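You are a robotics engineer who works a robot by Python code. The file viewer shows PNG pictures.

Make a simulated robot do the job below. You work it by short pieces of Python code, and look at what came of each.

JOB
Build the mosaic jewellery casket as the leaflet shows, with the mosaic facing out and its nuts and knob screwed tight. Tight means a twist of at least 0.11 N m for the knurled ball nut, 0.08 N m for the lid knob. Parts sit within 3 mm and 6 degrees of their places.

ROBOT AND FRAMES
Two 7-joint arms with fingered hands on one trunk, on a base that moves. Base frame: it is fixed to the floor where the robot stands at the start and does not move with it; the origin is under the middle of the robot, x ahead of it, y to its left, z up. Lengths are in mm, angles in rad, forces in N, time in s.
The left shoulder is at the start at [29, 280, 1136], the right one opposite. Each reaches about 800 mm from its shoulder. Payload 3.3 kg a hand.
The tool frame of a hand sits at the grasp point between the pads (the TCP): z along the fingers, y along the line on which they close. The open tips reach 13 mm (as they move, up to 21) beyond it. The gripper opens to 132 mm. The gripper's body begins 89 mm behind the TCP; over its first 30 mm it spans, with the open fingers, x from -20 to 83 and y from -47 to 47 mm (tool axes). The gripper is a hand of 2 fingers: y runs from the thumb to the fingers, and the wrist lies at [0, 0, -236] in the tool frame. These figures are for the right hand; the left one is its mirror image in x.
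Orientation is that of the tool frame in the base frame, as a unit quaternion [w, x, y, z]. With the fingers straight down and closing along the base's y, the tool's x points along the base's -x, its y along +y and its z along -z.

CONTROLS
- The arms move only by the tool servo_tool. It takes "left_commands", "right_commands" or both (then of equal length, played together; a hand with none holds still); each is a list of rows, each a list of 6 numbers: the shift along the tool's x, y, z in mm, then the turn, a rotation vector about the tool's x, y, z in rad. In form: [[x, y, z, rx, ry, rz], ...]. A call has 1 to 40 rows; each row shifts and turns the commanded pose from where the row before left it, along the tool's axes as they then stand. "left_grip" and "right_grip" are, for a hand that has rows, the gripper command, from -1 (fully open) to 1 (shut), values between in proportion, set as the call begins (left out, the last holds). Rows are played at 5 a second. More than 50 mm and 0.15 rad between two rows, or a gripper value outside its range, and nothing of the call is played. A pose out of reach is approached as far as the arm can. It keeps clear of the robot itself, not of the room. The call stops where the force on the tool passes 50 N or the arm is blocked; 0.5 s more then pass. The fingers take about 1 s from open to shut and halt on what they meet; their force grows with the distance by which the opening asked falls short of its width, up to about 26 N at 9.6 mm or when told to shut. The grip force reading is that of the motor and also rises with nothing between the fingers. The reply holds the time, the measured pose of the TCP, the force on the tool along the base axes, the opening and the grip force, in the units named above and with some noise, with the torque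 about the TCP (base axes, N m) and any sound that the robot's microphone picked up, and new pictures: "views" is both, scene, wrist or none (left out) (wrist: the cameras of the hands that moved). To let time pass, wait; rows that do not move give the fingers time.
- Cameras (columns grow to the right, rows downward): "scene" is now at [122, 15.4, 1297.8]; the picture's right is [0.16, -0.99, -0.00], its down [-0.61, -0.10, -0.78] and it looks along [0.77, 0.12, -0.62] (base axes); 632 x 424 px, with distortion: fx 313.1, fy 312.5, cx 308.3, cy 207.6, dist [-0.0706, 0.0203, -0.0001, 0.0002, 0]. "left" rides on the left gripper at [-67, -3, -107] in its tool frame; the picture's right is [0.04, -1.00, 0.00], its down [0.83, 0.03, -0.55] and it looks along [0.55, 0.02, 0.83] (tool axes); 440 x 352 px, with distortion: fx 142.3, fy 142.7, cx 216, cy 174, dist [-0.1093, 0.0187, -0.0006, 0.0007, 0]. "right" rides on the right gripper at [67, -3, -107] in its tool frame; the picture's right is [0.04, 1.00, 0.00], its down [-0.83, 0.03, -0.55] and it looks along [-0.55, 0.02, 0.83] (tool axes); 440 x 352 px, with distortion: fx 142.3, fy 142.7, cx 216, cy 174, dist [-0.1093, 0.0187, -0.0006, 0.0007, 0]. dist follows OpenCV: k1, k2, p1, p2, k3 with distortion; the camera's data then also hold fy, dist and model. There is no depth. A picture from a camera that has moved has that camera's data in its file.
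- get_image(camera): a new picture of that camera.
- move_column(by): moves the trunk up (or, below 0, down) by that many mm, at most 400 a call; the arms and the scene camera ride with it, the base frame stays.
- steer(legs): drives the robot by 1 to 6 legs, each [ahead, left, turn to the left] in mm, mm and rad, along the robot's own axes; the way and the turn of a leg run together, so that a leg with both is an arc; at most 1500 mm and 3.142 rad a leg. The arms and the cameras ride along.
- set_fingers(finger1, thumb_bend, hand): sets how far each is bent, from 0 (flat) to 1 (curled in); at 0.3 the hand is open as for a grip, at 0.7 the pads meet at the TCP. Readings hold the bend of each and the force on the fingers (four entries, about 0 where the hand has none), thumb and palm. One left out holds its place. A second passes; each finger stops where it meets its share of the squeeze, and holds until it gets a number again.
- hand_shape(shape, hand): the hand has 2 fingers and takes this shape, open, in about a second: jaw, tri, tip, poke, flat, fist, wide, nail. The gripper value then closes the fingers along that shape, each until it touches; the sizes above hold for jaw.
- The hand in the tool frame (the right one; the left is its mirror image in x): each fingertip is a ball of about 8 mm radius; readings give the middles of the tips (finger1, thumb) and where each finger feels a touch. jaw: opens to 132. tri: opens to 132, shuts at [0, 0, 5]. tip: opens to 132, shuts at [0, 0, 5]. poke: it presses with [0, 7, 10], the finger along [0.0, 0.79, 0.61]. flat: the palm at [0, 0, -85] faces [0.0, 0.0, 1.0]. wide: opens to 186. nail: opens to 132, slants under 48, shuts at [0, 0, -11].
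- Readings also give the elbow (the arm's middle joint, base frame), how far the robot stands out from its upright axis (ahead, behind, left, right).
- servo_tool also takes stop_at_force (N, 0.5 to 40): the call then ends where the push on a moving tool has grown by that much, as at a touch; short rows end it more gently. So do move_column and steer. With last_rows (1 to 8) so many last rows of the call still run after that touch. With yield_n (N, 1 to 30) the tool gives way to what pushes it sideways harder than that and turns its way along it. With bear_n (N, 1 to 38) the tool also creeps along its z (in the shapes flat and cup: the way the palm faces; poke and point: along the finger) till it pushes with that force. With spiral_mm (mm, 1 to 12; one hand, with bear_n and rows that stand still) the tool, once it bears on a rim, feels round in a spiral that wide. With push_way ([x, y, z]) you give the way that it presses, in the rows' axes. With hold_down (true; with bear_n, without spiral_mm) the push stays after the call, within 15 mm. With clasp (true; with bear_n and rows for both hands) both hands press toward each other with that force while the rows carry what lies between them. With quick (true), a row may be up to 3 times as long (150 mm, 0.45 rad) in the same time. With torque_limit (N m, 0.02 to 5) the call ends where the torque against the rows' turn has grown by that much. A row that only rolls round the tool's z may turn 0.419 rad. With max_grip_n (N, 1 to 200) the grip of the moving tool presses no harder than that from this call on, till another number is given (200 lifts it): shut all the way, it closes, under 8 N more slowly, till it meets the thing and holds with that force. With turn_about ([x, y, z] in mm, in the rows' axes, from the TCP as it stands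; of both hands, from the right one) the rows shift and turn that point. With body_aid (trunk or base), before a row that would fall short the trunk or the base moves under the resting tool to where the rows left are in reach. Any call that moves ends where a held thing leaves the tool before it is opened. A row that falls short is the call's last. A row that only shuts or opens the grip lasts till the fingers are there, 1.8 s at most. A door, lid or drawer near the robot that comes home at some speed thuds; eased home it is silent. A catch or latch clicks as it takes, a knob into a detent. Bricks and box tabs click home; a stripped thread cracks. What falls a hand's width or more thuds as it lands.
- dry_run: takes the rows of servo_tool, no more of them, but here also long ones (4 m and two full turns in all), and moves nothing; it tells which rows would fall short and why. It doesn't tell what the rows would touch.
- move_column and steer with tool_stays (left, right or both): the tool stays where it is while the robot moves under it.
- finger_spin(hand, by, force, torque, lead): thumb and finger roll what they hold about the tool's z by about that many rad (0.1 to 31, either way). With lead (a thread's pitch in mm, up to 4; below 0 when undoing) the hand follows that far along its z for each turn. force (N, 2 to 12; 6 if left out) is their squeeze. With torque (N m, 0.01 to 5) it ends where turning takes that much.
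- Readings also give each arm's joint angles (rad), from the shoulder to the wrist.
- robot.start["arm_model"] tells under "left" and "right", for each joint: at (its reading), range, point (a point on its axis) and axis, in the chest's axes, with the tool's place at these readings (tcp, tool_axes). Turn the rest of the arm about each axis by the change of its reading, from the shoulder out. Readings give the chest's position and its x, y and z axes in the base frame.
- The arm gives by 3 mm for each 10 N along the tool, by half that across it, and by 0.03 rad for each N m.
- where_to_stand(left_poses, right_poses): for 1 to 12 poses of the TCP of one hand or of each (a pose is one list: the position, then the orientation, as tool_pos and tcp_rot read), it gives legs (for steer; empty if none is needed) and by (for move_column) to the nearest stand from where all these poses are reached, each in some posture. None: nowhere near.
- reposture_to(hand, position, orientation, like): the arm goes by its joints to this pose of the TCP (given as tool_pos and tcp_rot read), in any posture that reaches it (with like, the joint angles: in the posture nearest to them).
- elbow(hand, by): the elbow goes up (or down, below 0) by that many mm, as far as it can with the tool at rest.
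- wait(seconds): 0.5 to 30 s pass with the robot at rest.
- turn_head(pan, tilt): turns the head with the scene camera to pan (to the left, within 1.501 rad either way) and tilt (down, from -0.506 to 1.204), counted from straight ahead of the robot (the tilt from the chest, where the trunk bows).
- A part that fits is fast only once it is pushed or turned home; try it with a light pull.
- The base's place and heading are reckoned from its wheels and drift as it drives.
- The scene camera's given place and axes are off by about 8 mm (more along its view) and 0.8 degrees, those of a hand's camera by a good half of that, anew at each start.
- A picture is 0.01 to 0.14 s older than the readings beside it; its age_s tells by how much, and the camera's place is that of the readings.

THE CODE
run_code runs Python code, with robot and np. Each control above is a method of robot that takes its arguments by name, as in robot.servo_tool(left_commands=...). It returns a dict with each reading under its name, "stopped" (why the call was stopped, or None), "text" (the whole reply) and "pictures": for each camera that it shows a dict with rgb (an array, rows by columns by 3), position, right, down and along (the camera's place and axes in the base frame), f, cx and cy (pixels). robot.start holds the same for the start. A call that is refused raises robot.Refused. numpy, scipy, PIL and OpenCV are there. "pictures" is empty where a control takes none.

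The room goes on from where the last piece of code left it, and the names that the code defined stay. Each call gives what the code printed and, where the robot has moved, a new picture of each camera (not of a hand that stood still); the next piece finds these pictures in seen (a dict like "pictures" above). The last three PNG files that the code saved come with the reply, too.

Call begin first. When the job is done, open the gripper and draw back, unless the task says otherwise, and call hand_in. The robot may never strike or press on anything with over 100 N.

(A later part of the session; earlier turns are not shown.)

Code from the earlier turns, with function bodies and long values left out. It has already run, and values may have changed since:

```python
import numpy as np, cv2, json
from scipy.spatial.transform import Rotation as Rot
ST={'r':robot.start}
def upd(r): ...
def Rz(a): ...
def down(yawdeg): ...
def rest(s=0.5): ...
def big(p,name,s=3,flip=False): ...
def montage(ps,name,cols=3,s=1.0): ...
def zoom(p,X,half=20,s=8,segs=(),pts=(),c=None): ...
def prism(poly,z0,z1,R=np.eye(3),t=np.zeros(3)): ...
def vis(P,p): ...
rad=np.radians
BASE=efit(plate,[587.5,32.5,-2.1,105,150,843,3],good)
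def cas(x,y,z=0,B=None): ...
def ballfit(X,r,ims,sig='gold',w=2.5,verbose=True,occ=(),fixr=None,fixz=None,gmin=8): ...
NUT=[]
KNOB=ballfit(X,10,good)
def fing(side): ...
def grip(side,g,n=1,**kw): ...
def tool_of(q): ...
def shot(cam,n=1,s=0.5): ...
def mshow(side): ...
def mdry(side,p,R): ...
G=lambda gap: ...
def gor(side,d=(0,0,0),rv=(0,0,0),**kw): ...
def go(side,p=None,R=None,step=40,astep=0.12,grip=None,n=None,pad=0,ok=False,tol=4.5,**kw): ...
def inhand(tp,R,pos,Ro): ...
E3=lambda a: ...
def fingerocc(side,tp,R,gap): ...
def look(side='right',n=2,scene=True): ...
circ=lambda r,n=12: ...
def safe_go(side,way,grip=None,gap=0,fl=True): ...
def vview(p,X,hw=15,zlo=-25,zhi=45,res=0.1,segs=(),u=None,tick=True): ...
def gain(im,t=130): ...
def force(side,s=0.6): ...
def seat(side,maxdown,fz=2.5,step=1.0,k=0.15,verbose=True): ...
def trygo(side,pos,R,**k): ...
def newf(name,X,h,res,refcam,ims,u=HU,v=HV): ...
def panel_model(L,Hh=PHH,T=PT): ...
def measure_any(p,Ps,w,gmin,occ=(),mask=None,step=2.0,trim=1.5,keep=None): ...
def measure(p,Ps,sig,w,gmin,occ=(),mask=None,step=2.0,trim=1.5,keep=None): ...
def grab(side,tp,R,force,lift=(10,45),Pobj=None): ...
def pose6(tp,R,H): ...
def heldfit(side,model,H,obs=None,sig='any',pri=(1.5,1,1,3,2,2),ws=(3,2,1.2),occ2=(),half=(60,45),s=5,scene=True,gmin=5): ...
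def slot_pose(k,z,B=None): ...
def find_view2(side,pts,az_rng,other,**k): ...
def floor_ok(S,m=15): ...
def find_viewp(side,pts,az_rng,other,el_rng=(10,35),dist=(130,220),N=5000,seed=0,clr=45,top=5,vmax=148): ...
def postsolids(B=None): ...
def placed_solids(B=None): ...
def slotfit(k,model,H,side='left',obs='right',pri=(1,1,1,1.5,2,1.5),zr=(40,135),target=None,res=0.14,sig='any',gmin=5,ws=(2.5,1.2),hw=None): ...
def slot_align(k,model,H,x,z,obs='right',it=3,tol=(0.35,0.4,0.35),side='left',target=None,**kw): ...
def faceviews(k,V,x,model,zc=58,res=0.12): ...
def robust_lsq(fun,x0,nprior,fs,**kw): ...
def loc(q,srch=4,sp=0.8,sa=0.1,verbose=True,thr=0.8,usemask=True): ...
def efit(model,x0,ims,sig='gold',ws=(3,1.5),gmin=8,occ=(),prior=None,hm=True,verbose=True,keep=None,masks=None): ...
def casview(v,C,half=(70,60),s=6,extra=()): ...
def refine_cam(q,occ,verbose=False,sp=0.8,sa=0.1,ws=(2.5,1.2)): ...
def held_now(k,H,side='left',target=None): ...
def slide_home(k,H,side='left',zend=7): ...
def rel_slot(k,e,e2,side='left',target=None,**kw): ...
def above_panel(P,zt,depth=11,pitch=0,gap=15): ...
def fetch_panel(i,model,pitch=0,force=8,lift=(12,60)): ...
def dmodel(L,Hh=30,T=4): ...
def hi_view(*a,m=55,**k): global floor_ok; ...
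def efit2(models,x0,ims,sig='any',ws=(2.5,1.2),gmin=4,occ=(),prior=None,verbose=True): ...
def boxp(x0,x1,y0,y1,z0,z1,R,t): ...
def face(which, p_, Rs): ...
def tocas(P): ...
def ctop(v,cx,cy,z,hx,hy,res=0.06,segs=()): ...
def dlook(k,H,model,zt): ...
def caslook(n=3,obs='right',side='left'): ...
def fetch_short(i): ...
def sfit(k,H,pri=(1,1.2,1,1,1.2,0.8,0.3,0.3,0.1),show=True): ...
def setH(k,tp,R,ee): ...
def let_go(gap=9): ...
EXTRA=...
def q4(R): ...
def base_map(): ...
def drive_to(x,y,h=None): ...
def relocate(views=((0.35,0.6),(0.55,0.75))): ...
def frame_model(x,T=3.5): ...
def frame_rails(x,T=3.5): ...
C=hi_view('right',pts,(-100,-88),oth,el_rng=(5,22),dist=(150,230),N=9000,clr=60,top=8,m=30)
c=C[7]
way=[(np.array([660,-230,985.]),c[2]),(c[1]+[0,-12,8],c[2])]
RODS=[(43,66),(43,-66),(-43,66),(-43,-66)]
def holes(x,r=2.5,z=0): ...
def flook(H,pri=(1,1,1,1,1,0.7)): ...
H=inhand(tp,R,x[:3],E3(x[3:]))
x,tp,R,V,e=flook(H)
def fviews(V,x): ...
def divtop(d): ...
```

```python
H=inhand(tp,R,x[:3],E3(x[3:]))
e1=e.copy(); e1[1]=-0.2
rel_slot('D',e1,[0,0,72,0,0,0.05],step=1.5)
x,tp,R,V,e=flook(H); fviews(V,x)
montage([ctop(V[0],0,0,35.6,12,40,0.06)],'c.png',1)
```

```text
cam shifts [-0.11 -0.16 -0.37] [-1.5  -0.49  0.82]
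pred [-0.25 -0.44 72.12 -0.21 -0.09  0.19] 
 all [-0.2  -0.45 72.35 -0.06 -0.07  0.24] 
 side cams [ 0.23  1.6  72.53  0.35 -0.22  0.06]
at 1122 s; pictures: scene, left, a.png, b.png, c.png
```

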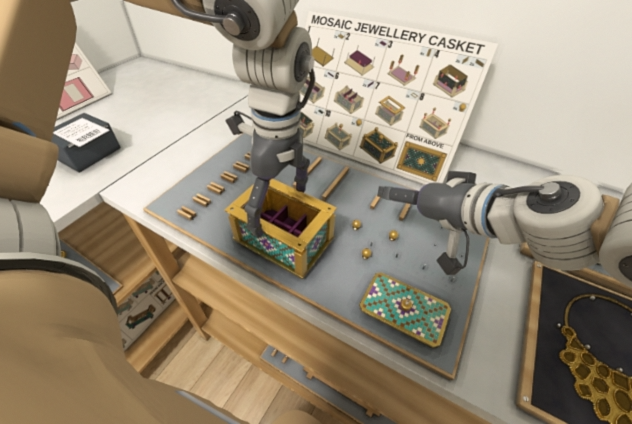

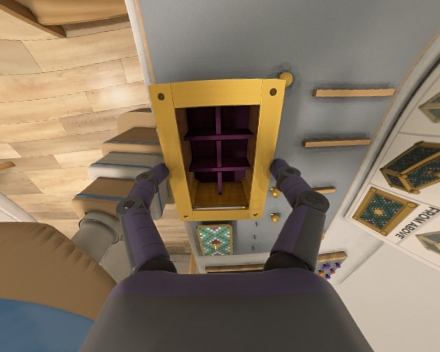

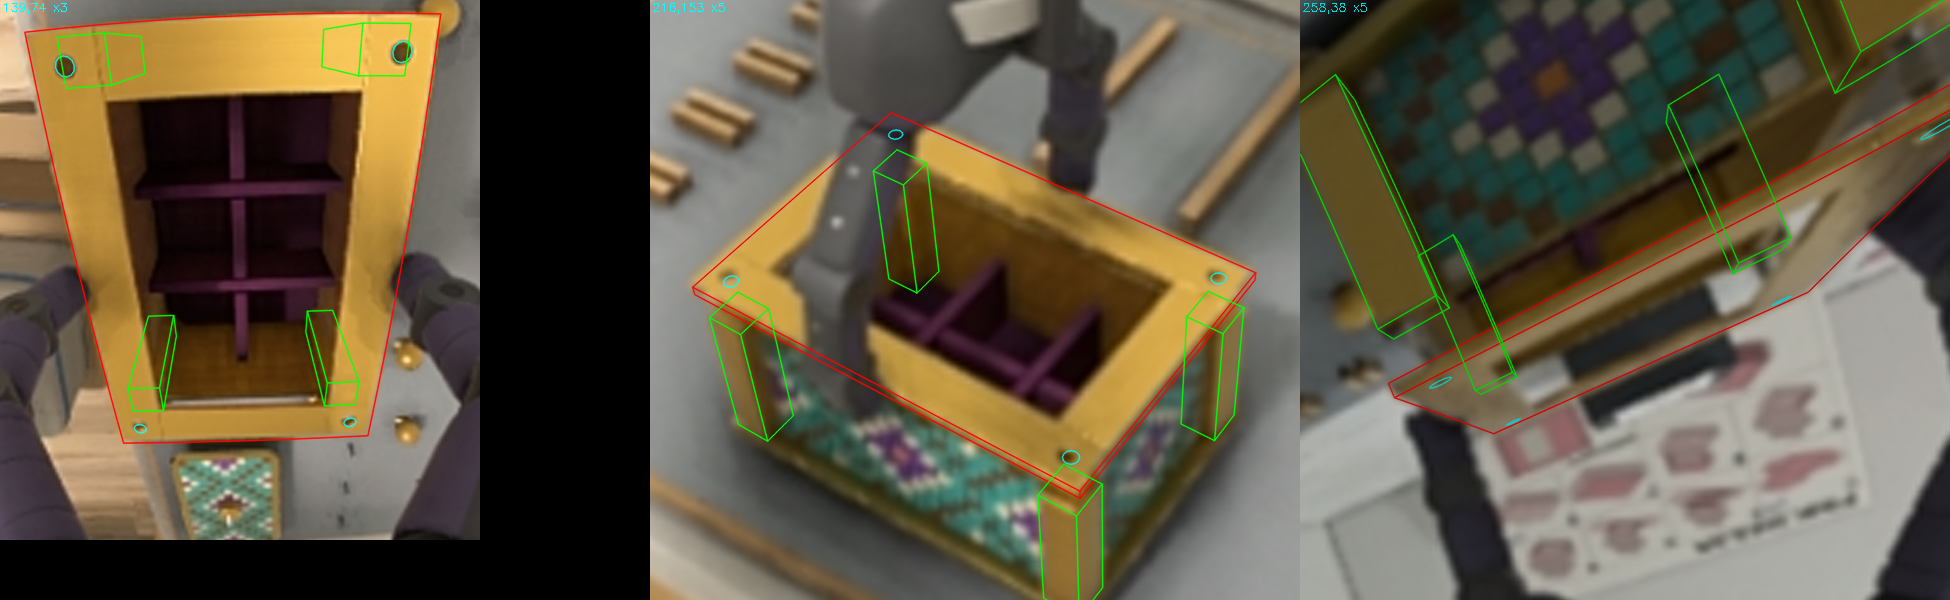

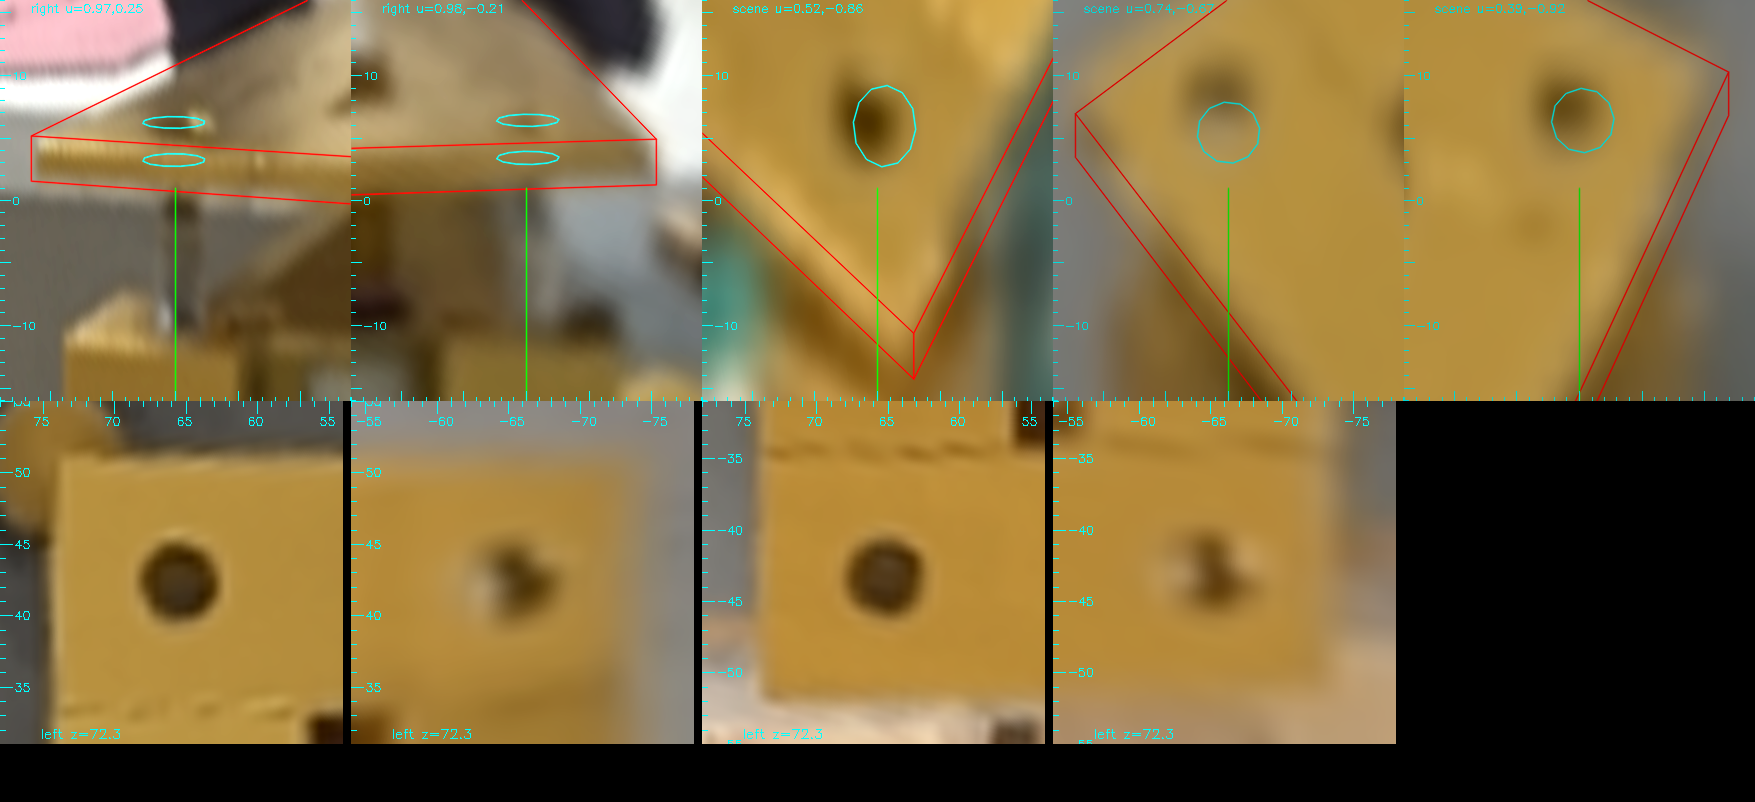

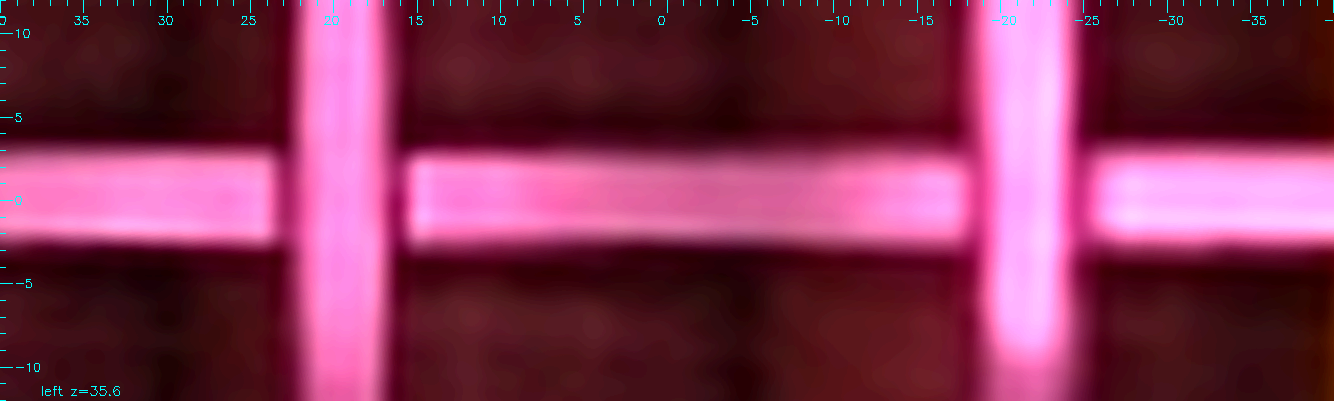

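```python
H=inhand(tp,R,x[:3],E3(x[3:]))
e1=np.array([-0.1,0.6,72.4,0,0,0.2]); e2=np.array([0.1,0,71.5,0,0,0.1])
rel_slot('D',e1,e2,step=0.5)
r=gor('left',[0,0,-5.5],step=0.6,stop_at_force=2,ok=True); print(r['stopped'],force('left'))
x,tp,R,V,e=flook(H); fviews(V,x)
```

```text
None [ 1.   0.6 -1.3]
cam shifts [-0.1  -0.16 -0.39] [-1.38  0.53  1.83]
pred [-0.21 -1.32 66.27 -0.12 -0.05  0.18] 
 all [-0.24 -1.37 65.48  0.45 -0.08  0.08] 
 side cams [ 1.03  1.14 64.91  0.59  0.09 -0.08]
at 1126 s; pictures: scene, left, a.png, b.png
```

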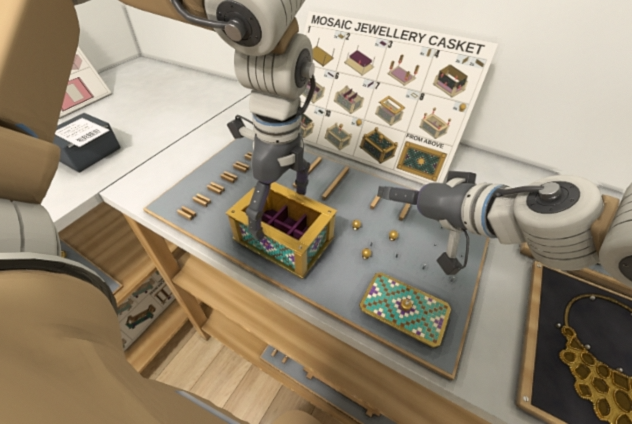

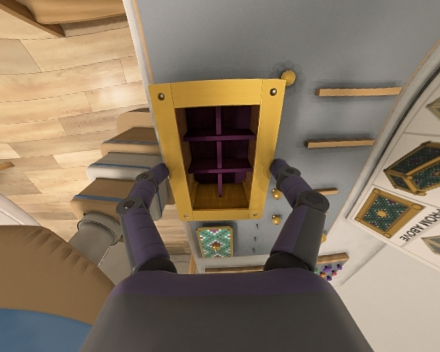

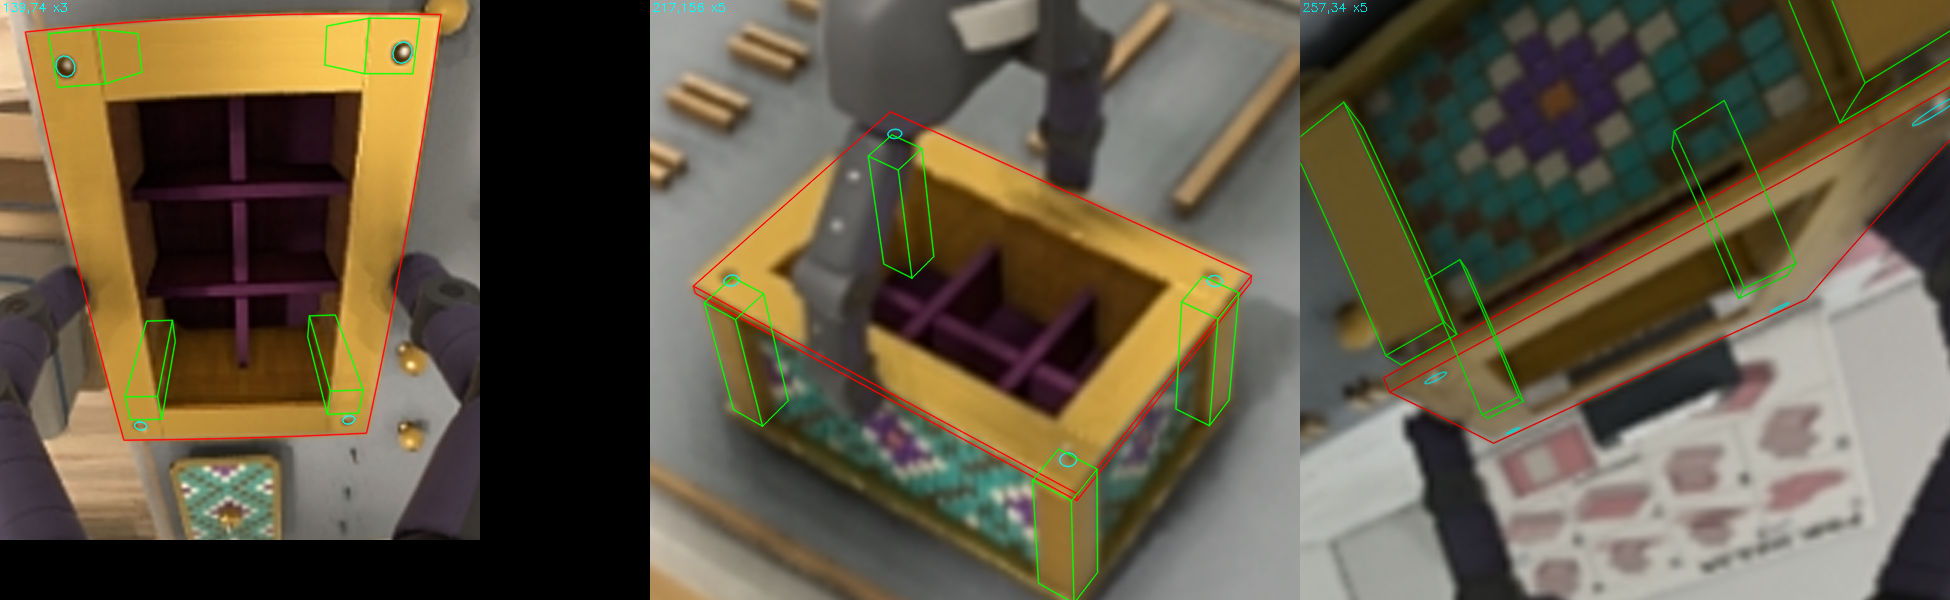

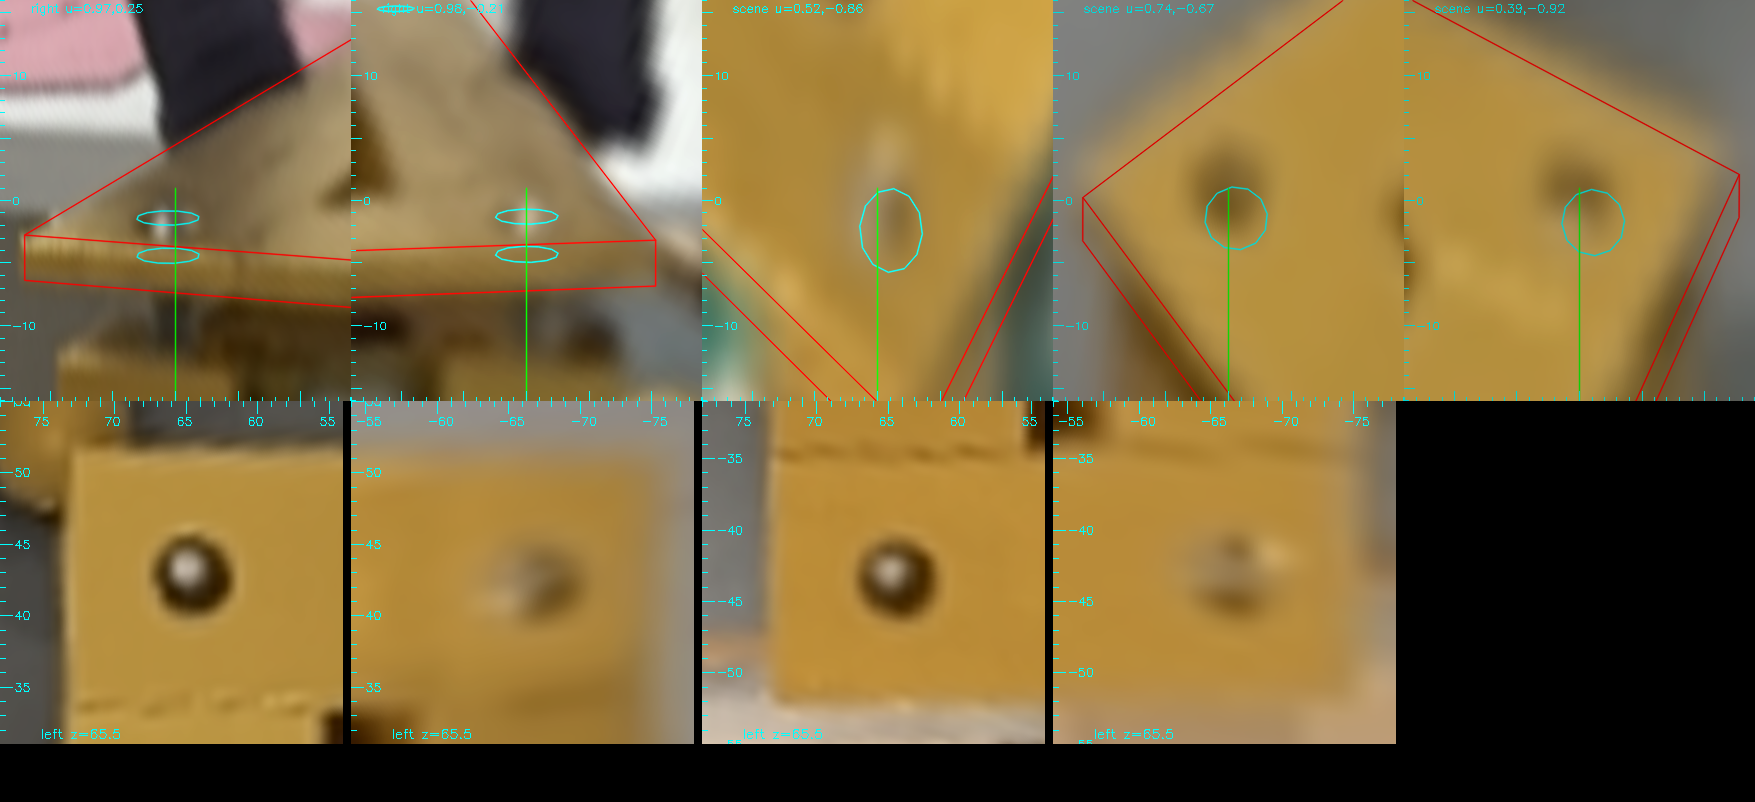

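```python
gor('left',[0.3,0.4,-1.5],step=0.8,stop_at_force=3)
z,f=seat('left',9,fz=2.0,step=0.8); fing('left')
x,tp,R,V,e=flook(H); fviews(V,x)
```

```text
seat: went 8.0 F [-0.1  0.5  3.4] gap 98.1
jaw 98.1 [[-0.1, 56.2, 5.5], [-0.5, -58.8, 5.0]] [0.41, 0.4] 10.3 [9.6, 0.0, 0.0, 0.1, 9.7, 0.0]
cam shifts [-0.06 -0.15 -0.45] [-1.59 -0.47 -0.  ]
pred [-0.09 -0.18 58.1  -0.05 -0.07  0.15] 
 all [ 0.25 -0.03 59.68 -0.56  0.3   0.05] 
 side cams [ 0.33  1.34 60.1  -0.04  0.16 -0.02]
at 1138 s; pictures: scene, left, a.png, b.png
```

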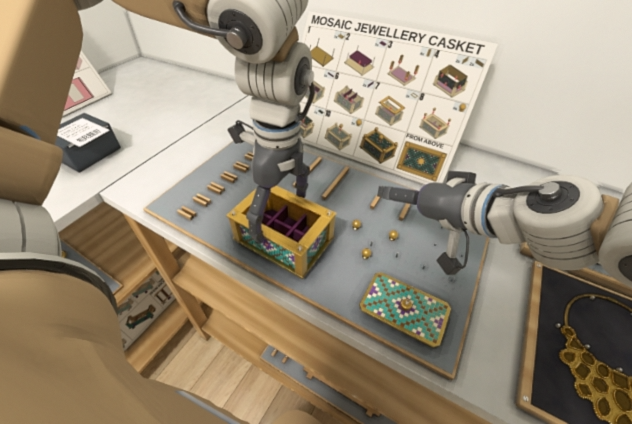

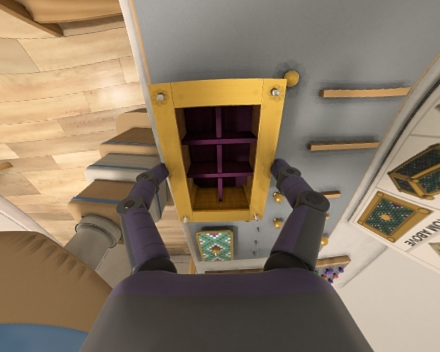

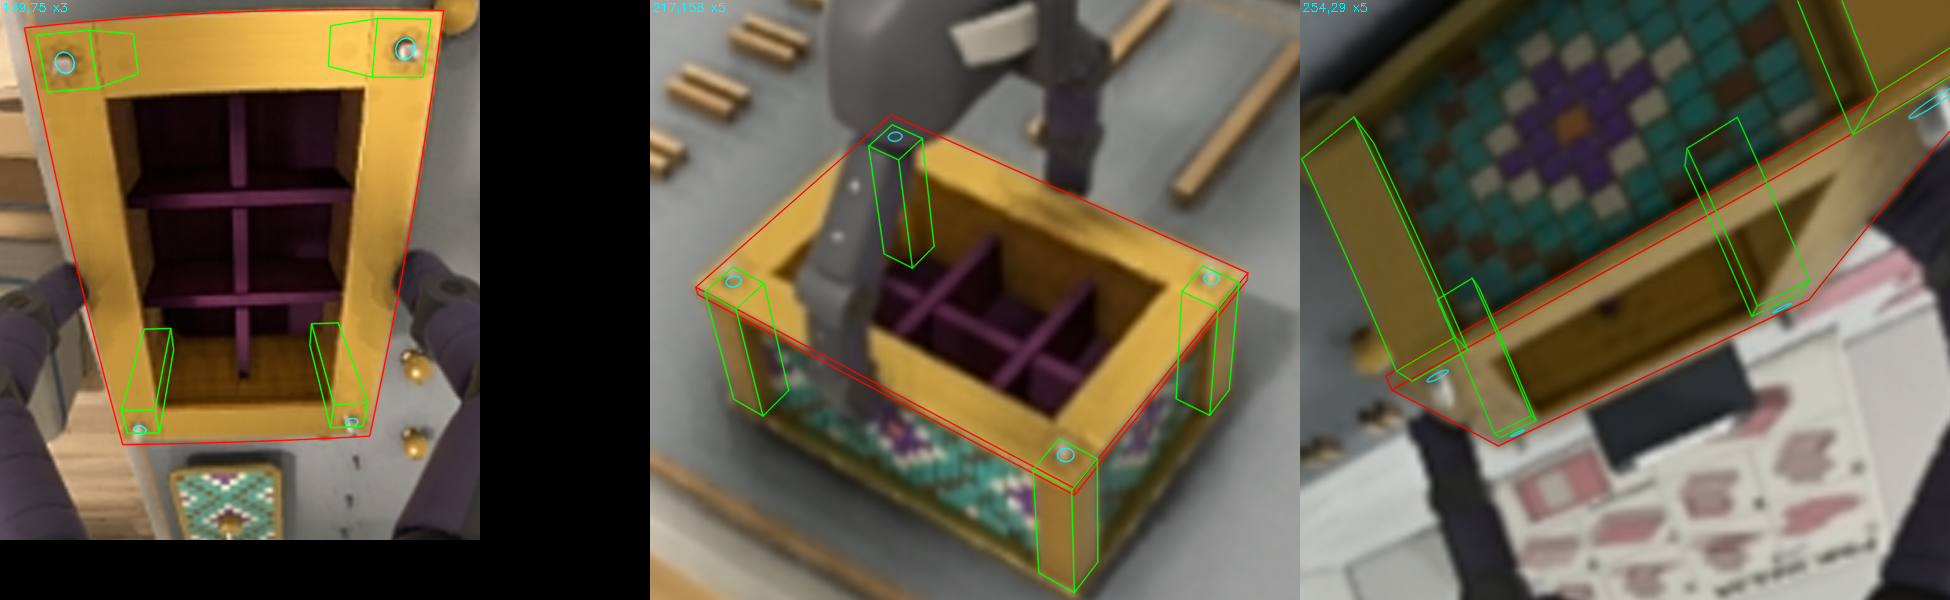

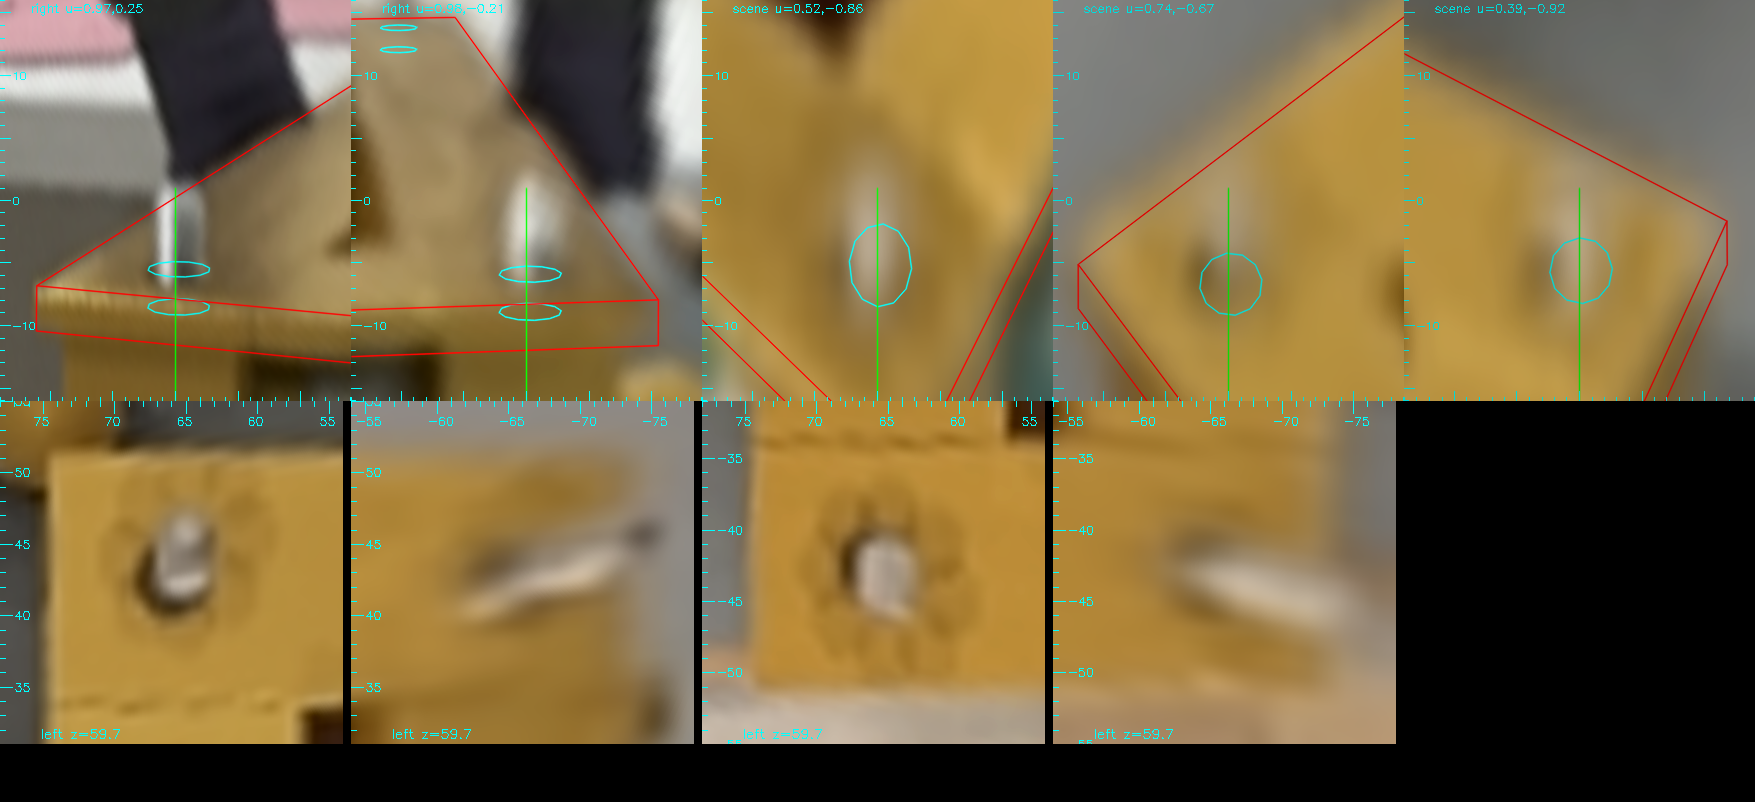

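```python
gor('left',[0,0,1.3]); print(force('left'))
grip('left',1,max_grip_n=4); rest(); grip('left',G(118)); rest(); gor('left',[0,0,60],step=8)
FRM=frame_rails(np.r_[cas(0,0,59.5),0,0,BASE[2]],3.2)
q=loc(shot('right',4),usemask=False); print(q['position'])
ims=[gain(vview(q,[n[0],n[1],830.6],14,-4,24,0.06)) for n in NUT[:3]]+[gain(vview(q,[KNOB[0],KNOB[1],830.6],16,-4,30,0.075))]
montage(ims,'a.png',4)
big(q,'b.png',3,flip=True)
```

```text
[-0.1 -1.1  0.7]
loc right 5 d [0.23 0.1  0.54] [ 0.1 -0.1  0. ] med 0.09
[ 579.5  -211.88  953.04]
at 1145 s; pictures: scene, left, a.png, b.png
```

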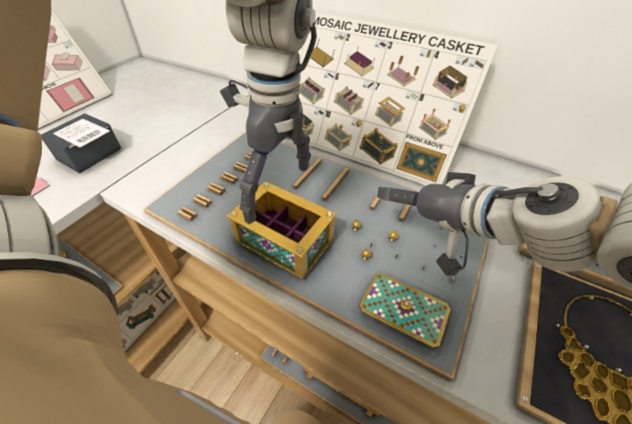

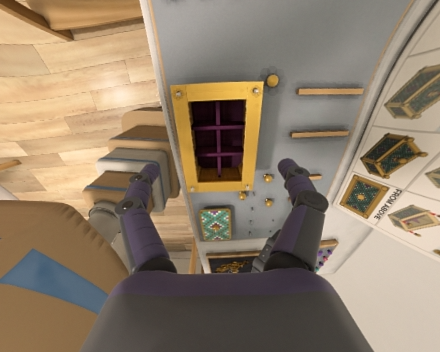

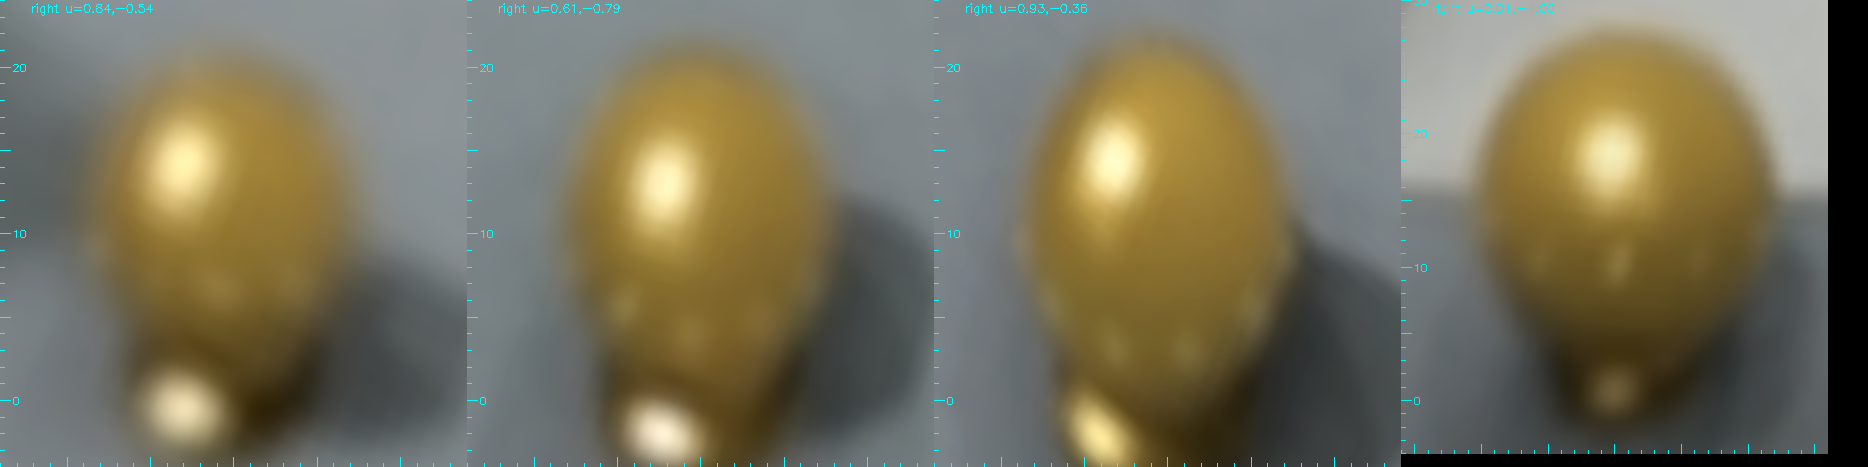

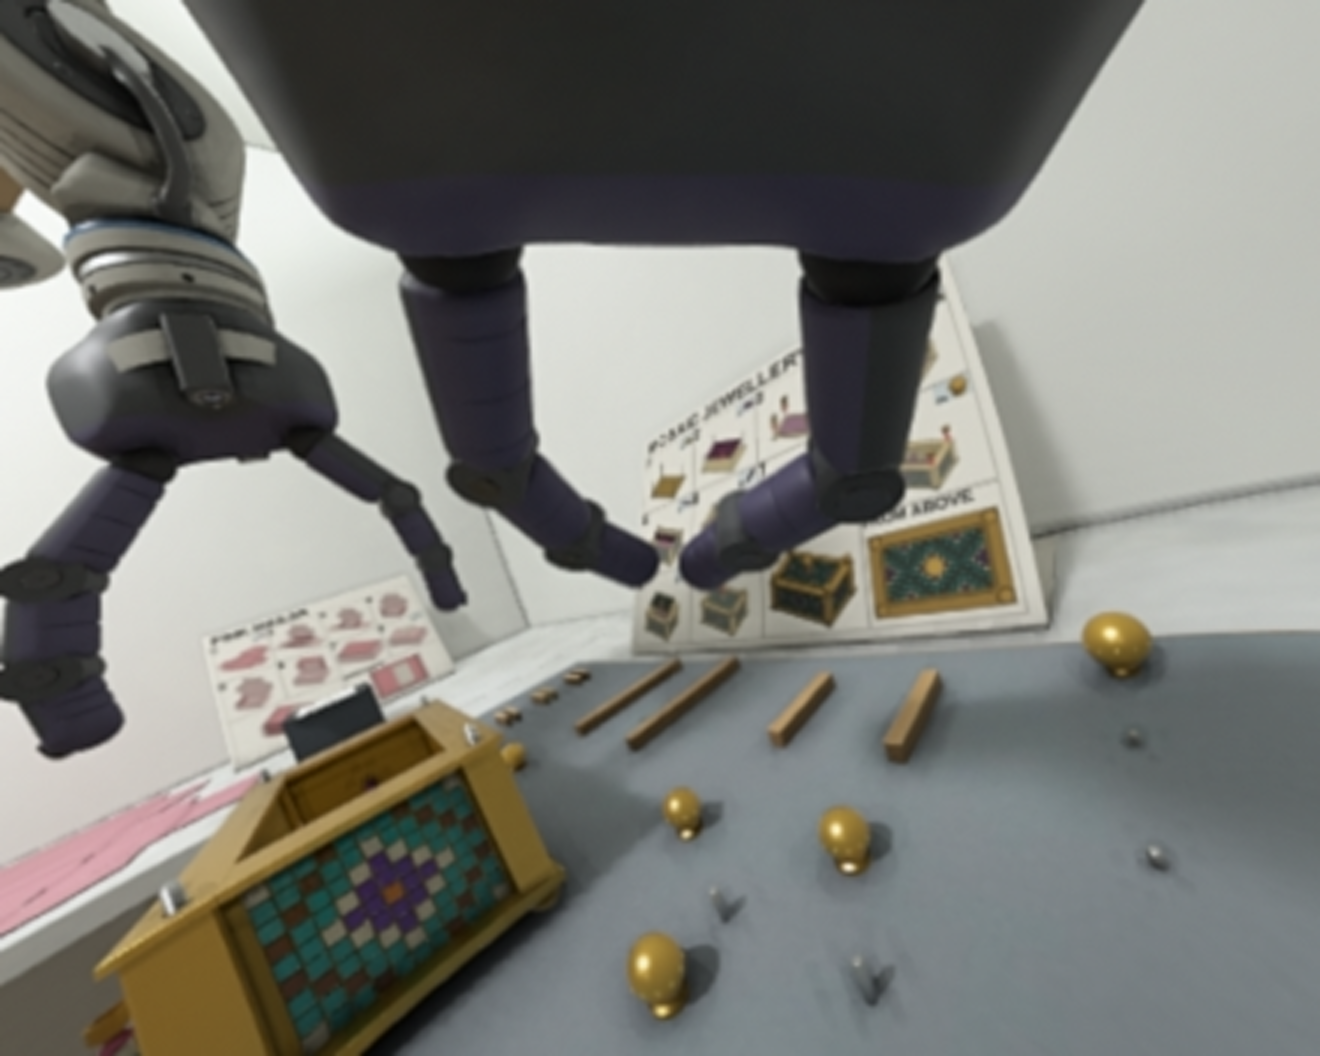

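```python
grip('left',G(24))
trygo('left',[640,90,975],down(40),step=20)
r=upd(robot.hand_shape(shape='tip',hand='left')); print(r['text'][:300]); fing('left')
grip('left',G(24)); rest(); fing('left')
n=NUT[3]; Rn=down(-4)
trygo('left',[n[0],n[1],950],Rn,step=20)
trygo('left',[n[0],n[1],875],Rn,step=12)
q,qs,tp,R,occ=look('left',3); print(tp,ST['r']['left_joint angles'])
montage([gain(zoom(q,n[:3],(45,45),8,pts=[n[:3]])),gain(zoom(qs,n[:3],(45,45),8,pts=[n[:3]]))],'a.png',2)
```

```text
t: 1149.8
left_tool_pos: [641.3, 90.8, 973.5]
left_tcp_rot: [0.003, -0.34, 0.94, -0.002]
left_force: [-0.4, -0.8, -0.7]
left_moment: [-0.02, 0.0, 0.01]
left_finger_gap: 124.8
left_grasp_force: 0.1
left_shape: tip
left_bend: [0.31, 0.32]
left_finger forces: [0.0, 0.1, 0.0, 0.0, 0.0, 0.0]
left_fingert
tip 124.8 [[0.3, 71.5, 6.8], [-0.5, -71.7, 5.8]] [0.31, 0.32] 0.1 [0.0, 0.1, 0.0, 0.0, 0.0, 0.0]
tip 23.7 [[0.5, 18.5, 5.1], [0.1, -20.1, 5.2]] [0.63, 0.63] 0.1 [0.0, 0.0, 0.0, 0.0, 0.0, 0.0]
[669.92 109.52 873.23] [2.183, 0.813, -2.344, 1.641, -1.203, 0.347, -2.272]
at 1157 s; pictures: scene, left, a.png
```

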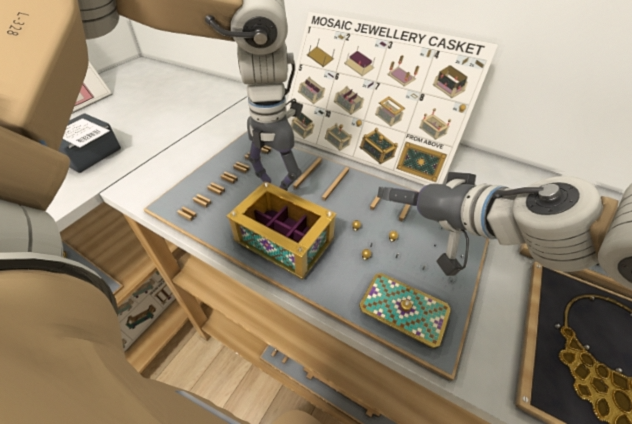

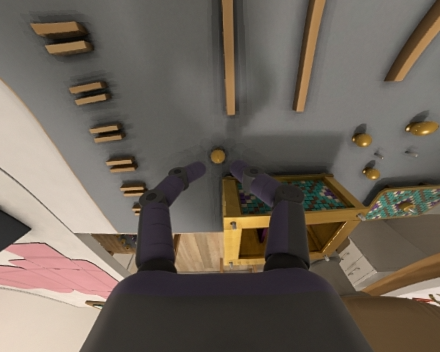

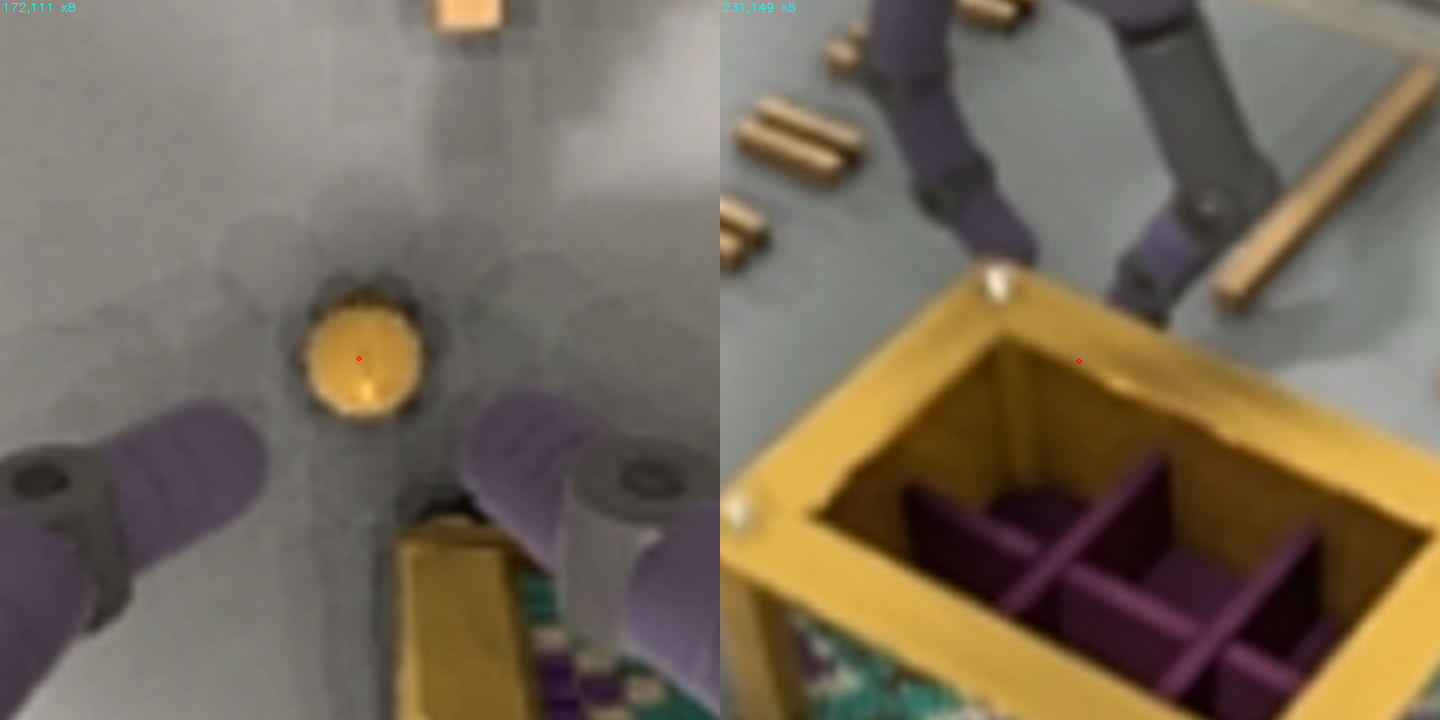

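```python
NR=7.6
def nutfit(q,X,z=None,r=NR,occ=None):
    tp,R=tool_of(q); q2=dict(q); q2['open']=False
    if occ is None: occ=tipocc(tp,R)
    b=ballfit(X,r,[q2],fixz=X[2] if z is None else z,occ=occ,verbose=False,gmin=6)
    return b,R.T@(b[:3]-tp)
def tipocc(tp,R,side='left'):
    T=np.array(ST['r'][side+'_fingertips']); o=[]
    for t in T: o.append(prism(circ(7.0,8) if False else [(7*np.cos(a),7*np.sin(a)) for a in np.arange(8)*np.pi/4],-7,3,R,tp+R@t))
    return o
b,bt=nutfit(q,n[:3],841.9); print(b,bt)
tpk=np.array([b[0],b[1],841.9+5.2])+R@[0,0.7,0]
go('left',tpk+[0,0,10],Rn,step=5)
go('left',tpk+[0,0,1.5],Rn,step=2,stop_at_force=3)
def tipshow(q,b,name='a.png'):
    tp,R=tool_of(q); T=[tp+R@np.array(t) for t in ST['r']['left_fingertips']]
    return gain(zoom(q,tp+R@[0,0,5],(32,26),12,pts=[b[:3],tp+R@[0,0,5]]+T))
for i in range(3):
    q=loc(shot('left',3),verbose=False); tp,R=tool_of(q); b,bt=nutfit(q,b[:3],841.9); print('tcp',tp,'ball',b,'in tool',bt,ST['r']['left_fingertips'])
    d=R@(bt-[0,-0.6,5.2])
    if abs(d).max()<0.35: break
    gor('left',d*(1 if i==0 else 0.7))
montage([tipshow(q,b)],'a.png',1)
```

```text
[669.14 109.23 841.9    7.57] [ 0.88 -0.38 31.33]
tcp [669.26 109.74 846.2 ] ball [669.05 109.41 841.9    7.52] in tool [ 0.2  -0.35  4.3 ] [[0.5, 18.5, 5.1], [0.1, -20.1, 5.2]]
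tcp [670.05 109.78 846.15] ball [669.52 109.22 841.9    7.5 ] in tool [ 0.5  -0.6   4.25] [[0.5, 18.5, 5.1], [0.1, -20.1, 5.2]]
tcp [670.05 109.77 846.15] ball [669.49 109.22 841.9    7.51] in tool [ 0.53 -0.59  4.25] [[0.5, 18.5, 5.1], [0.1, -20.1, 5.2]]
at 1162 s; pictures: scene, left, a.png
```

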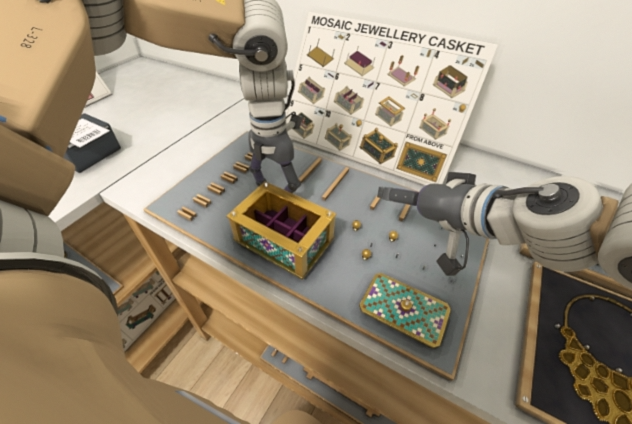

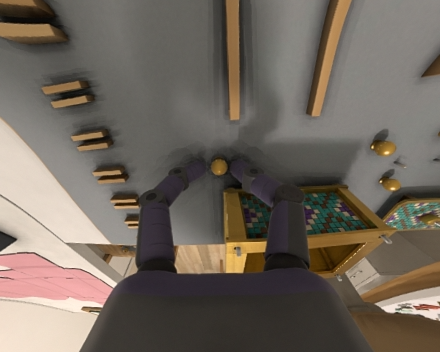

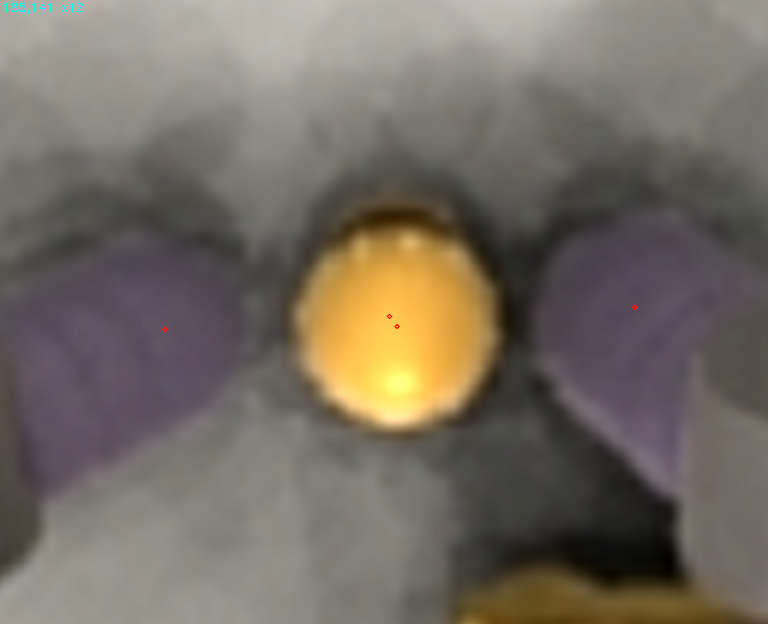

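```python
def center_on(b,zc,tgt=(0,-0.1,4.9),it=4,tol=(0.35,0.3,0.7),r=NR):
    for i in range(it):
        q=loc(shot('left',3),verbose=False); tp,R=tool_of(q); b,bt=nutfit(q,b[:3],zc,r=r); print('tcp',tp,'ball',b,'in tool',bt)
        d=bt-tgt
        if (abs(d)<tol).all() or i==it-1: break
        gor('left',R@d*0.8+[0,0,3]); gor('left',[0,0,-3],step=1.5)
    return q,b,bt
gor('left',[0,0,3]); gor('left',[0,0,-4.2],step=1.5)
q,b,bt=center_on(b,841.9); i0=tipshow(q,b)
grip('left',1,max_grip_n=5); rest(); mshow('left'); fing('left')
q=loc(shot('left',3),verbose=False); b1,bt1=nutfit(q,b[:3],841.9); print(bt1); i1=tipshow(q,b1)
gor('left',[0,0,10],step=2); rest(); mshow('left'); fing('left')
q=loc(shot('left',3),verbose=False); tp,R=tool_of(q); X=tp+R@bt1; b2,bt2=nutfit(q,X); print(bt2); i2=tipshow(q,b2)
montage([i0,i1,i2],'a.png',2)
```

```text
tcp [668.86 111.11 847.19] ball [669.24 110.3  841.9    7.5 ] in tool [-0.42 -0.79  5.29]
tcp [669.39 109.08 846.74] ball [669.39 109.19 841.9    7.52] in tool [0.03 0.11 4.84]
t=1167.7 left p=[669.83 110.34 848.1 ] ypr=[-4.19 -0.11  0.12] F=[-0.2, 0.6, -1.1] M=[0.02, -0.01, 0.02] gap=9.5 gf=5.3 stop=None
tip 9.5 [[0.0, 14.5, 4.5], [0.0, -13.1, 4.6]] [0.66, 0.67] 5.3 [5.3, 0.0, 0.0, 0.1, 5.4, 0.1]
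[0.12 0.17 4.89]
t=1169.9 left p=[668.83 110.24 857.3 ] ypr=[-4.19 -0.11  0.12] F=[0.6, 0.4, 0.6] M=[-0.04, -0.02, -0.02] gap=9.4 gf=4.6 stop=None
tip 9.4 [[0.0, 14.5, 4.5], [0.0, -13.1, 4.6]] [0.66, 0.67] 4.6 [5.2, 0.0, 0.1, 0.1, 5.3, 0.1]
[-0.05  0.2   4.89]
at 1170 s; pictures: scene, left, a.png
```

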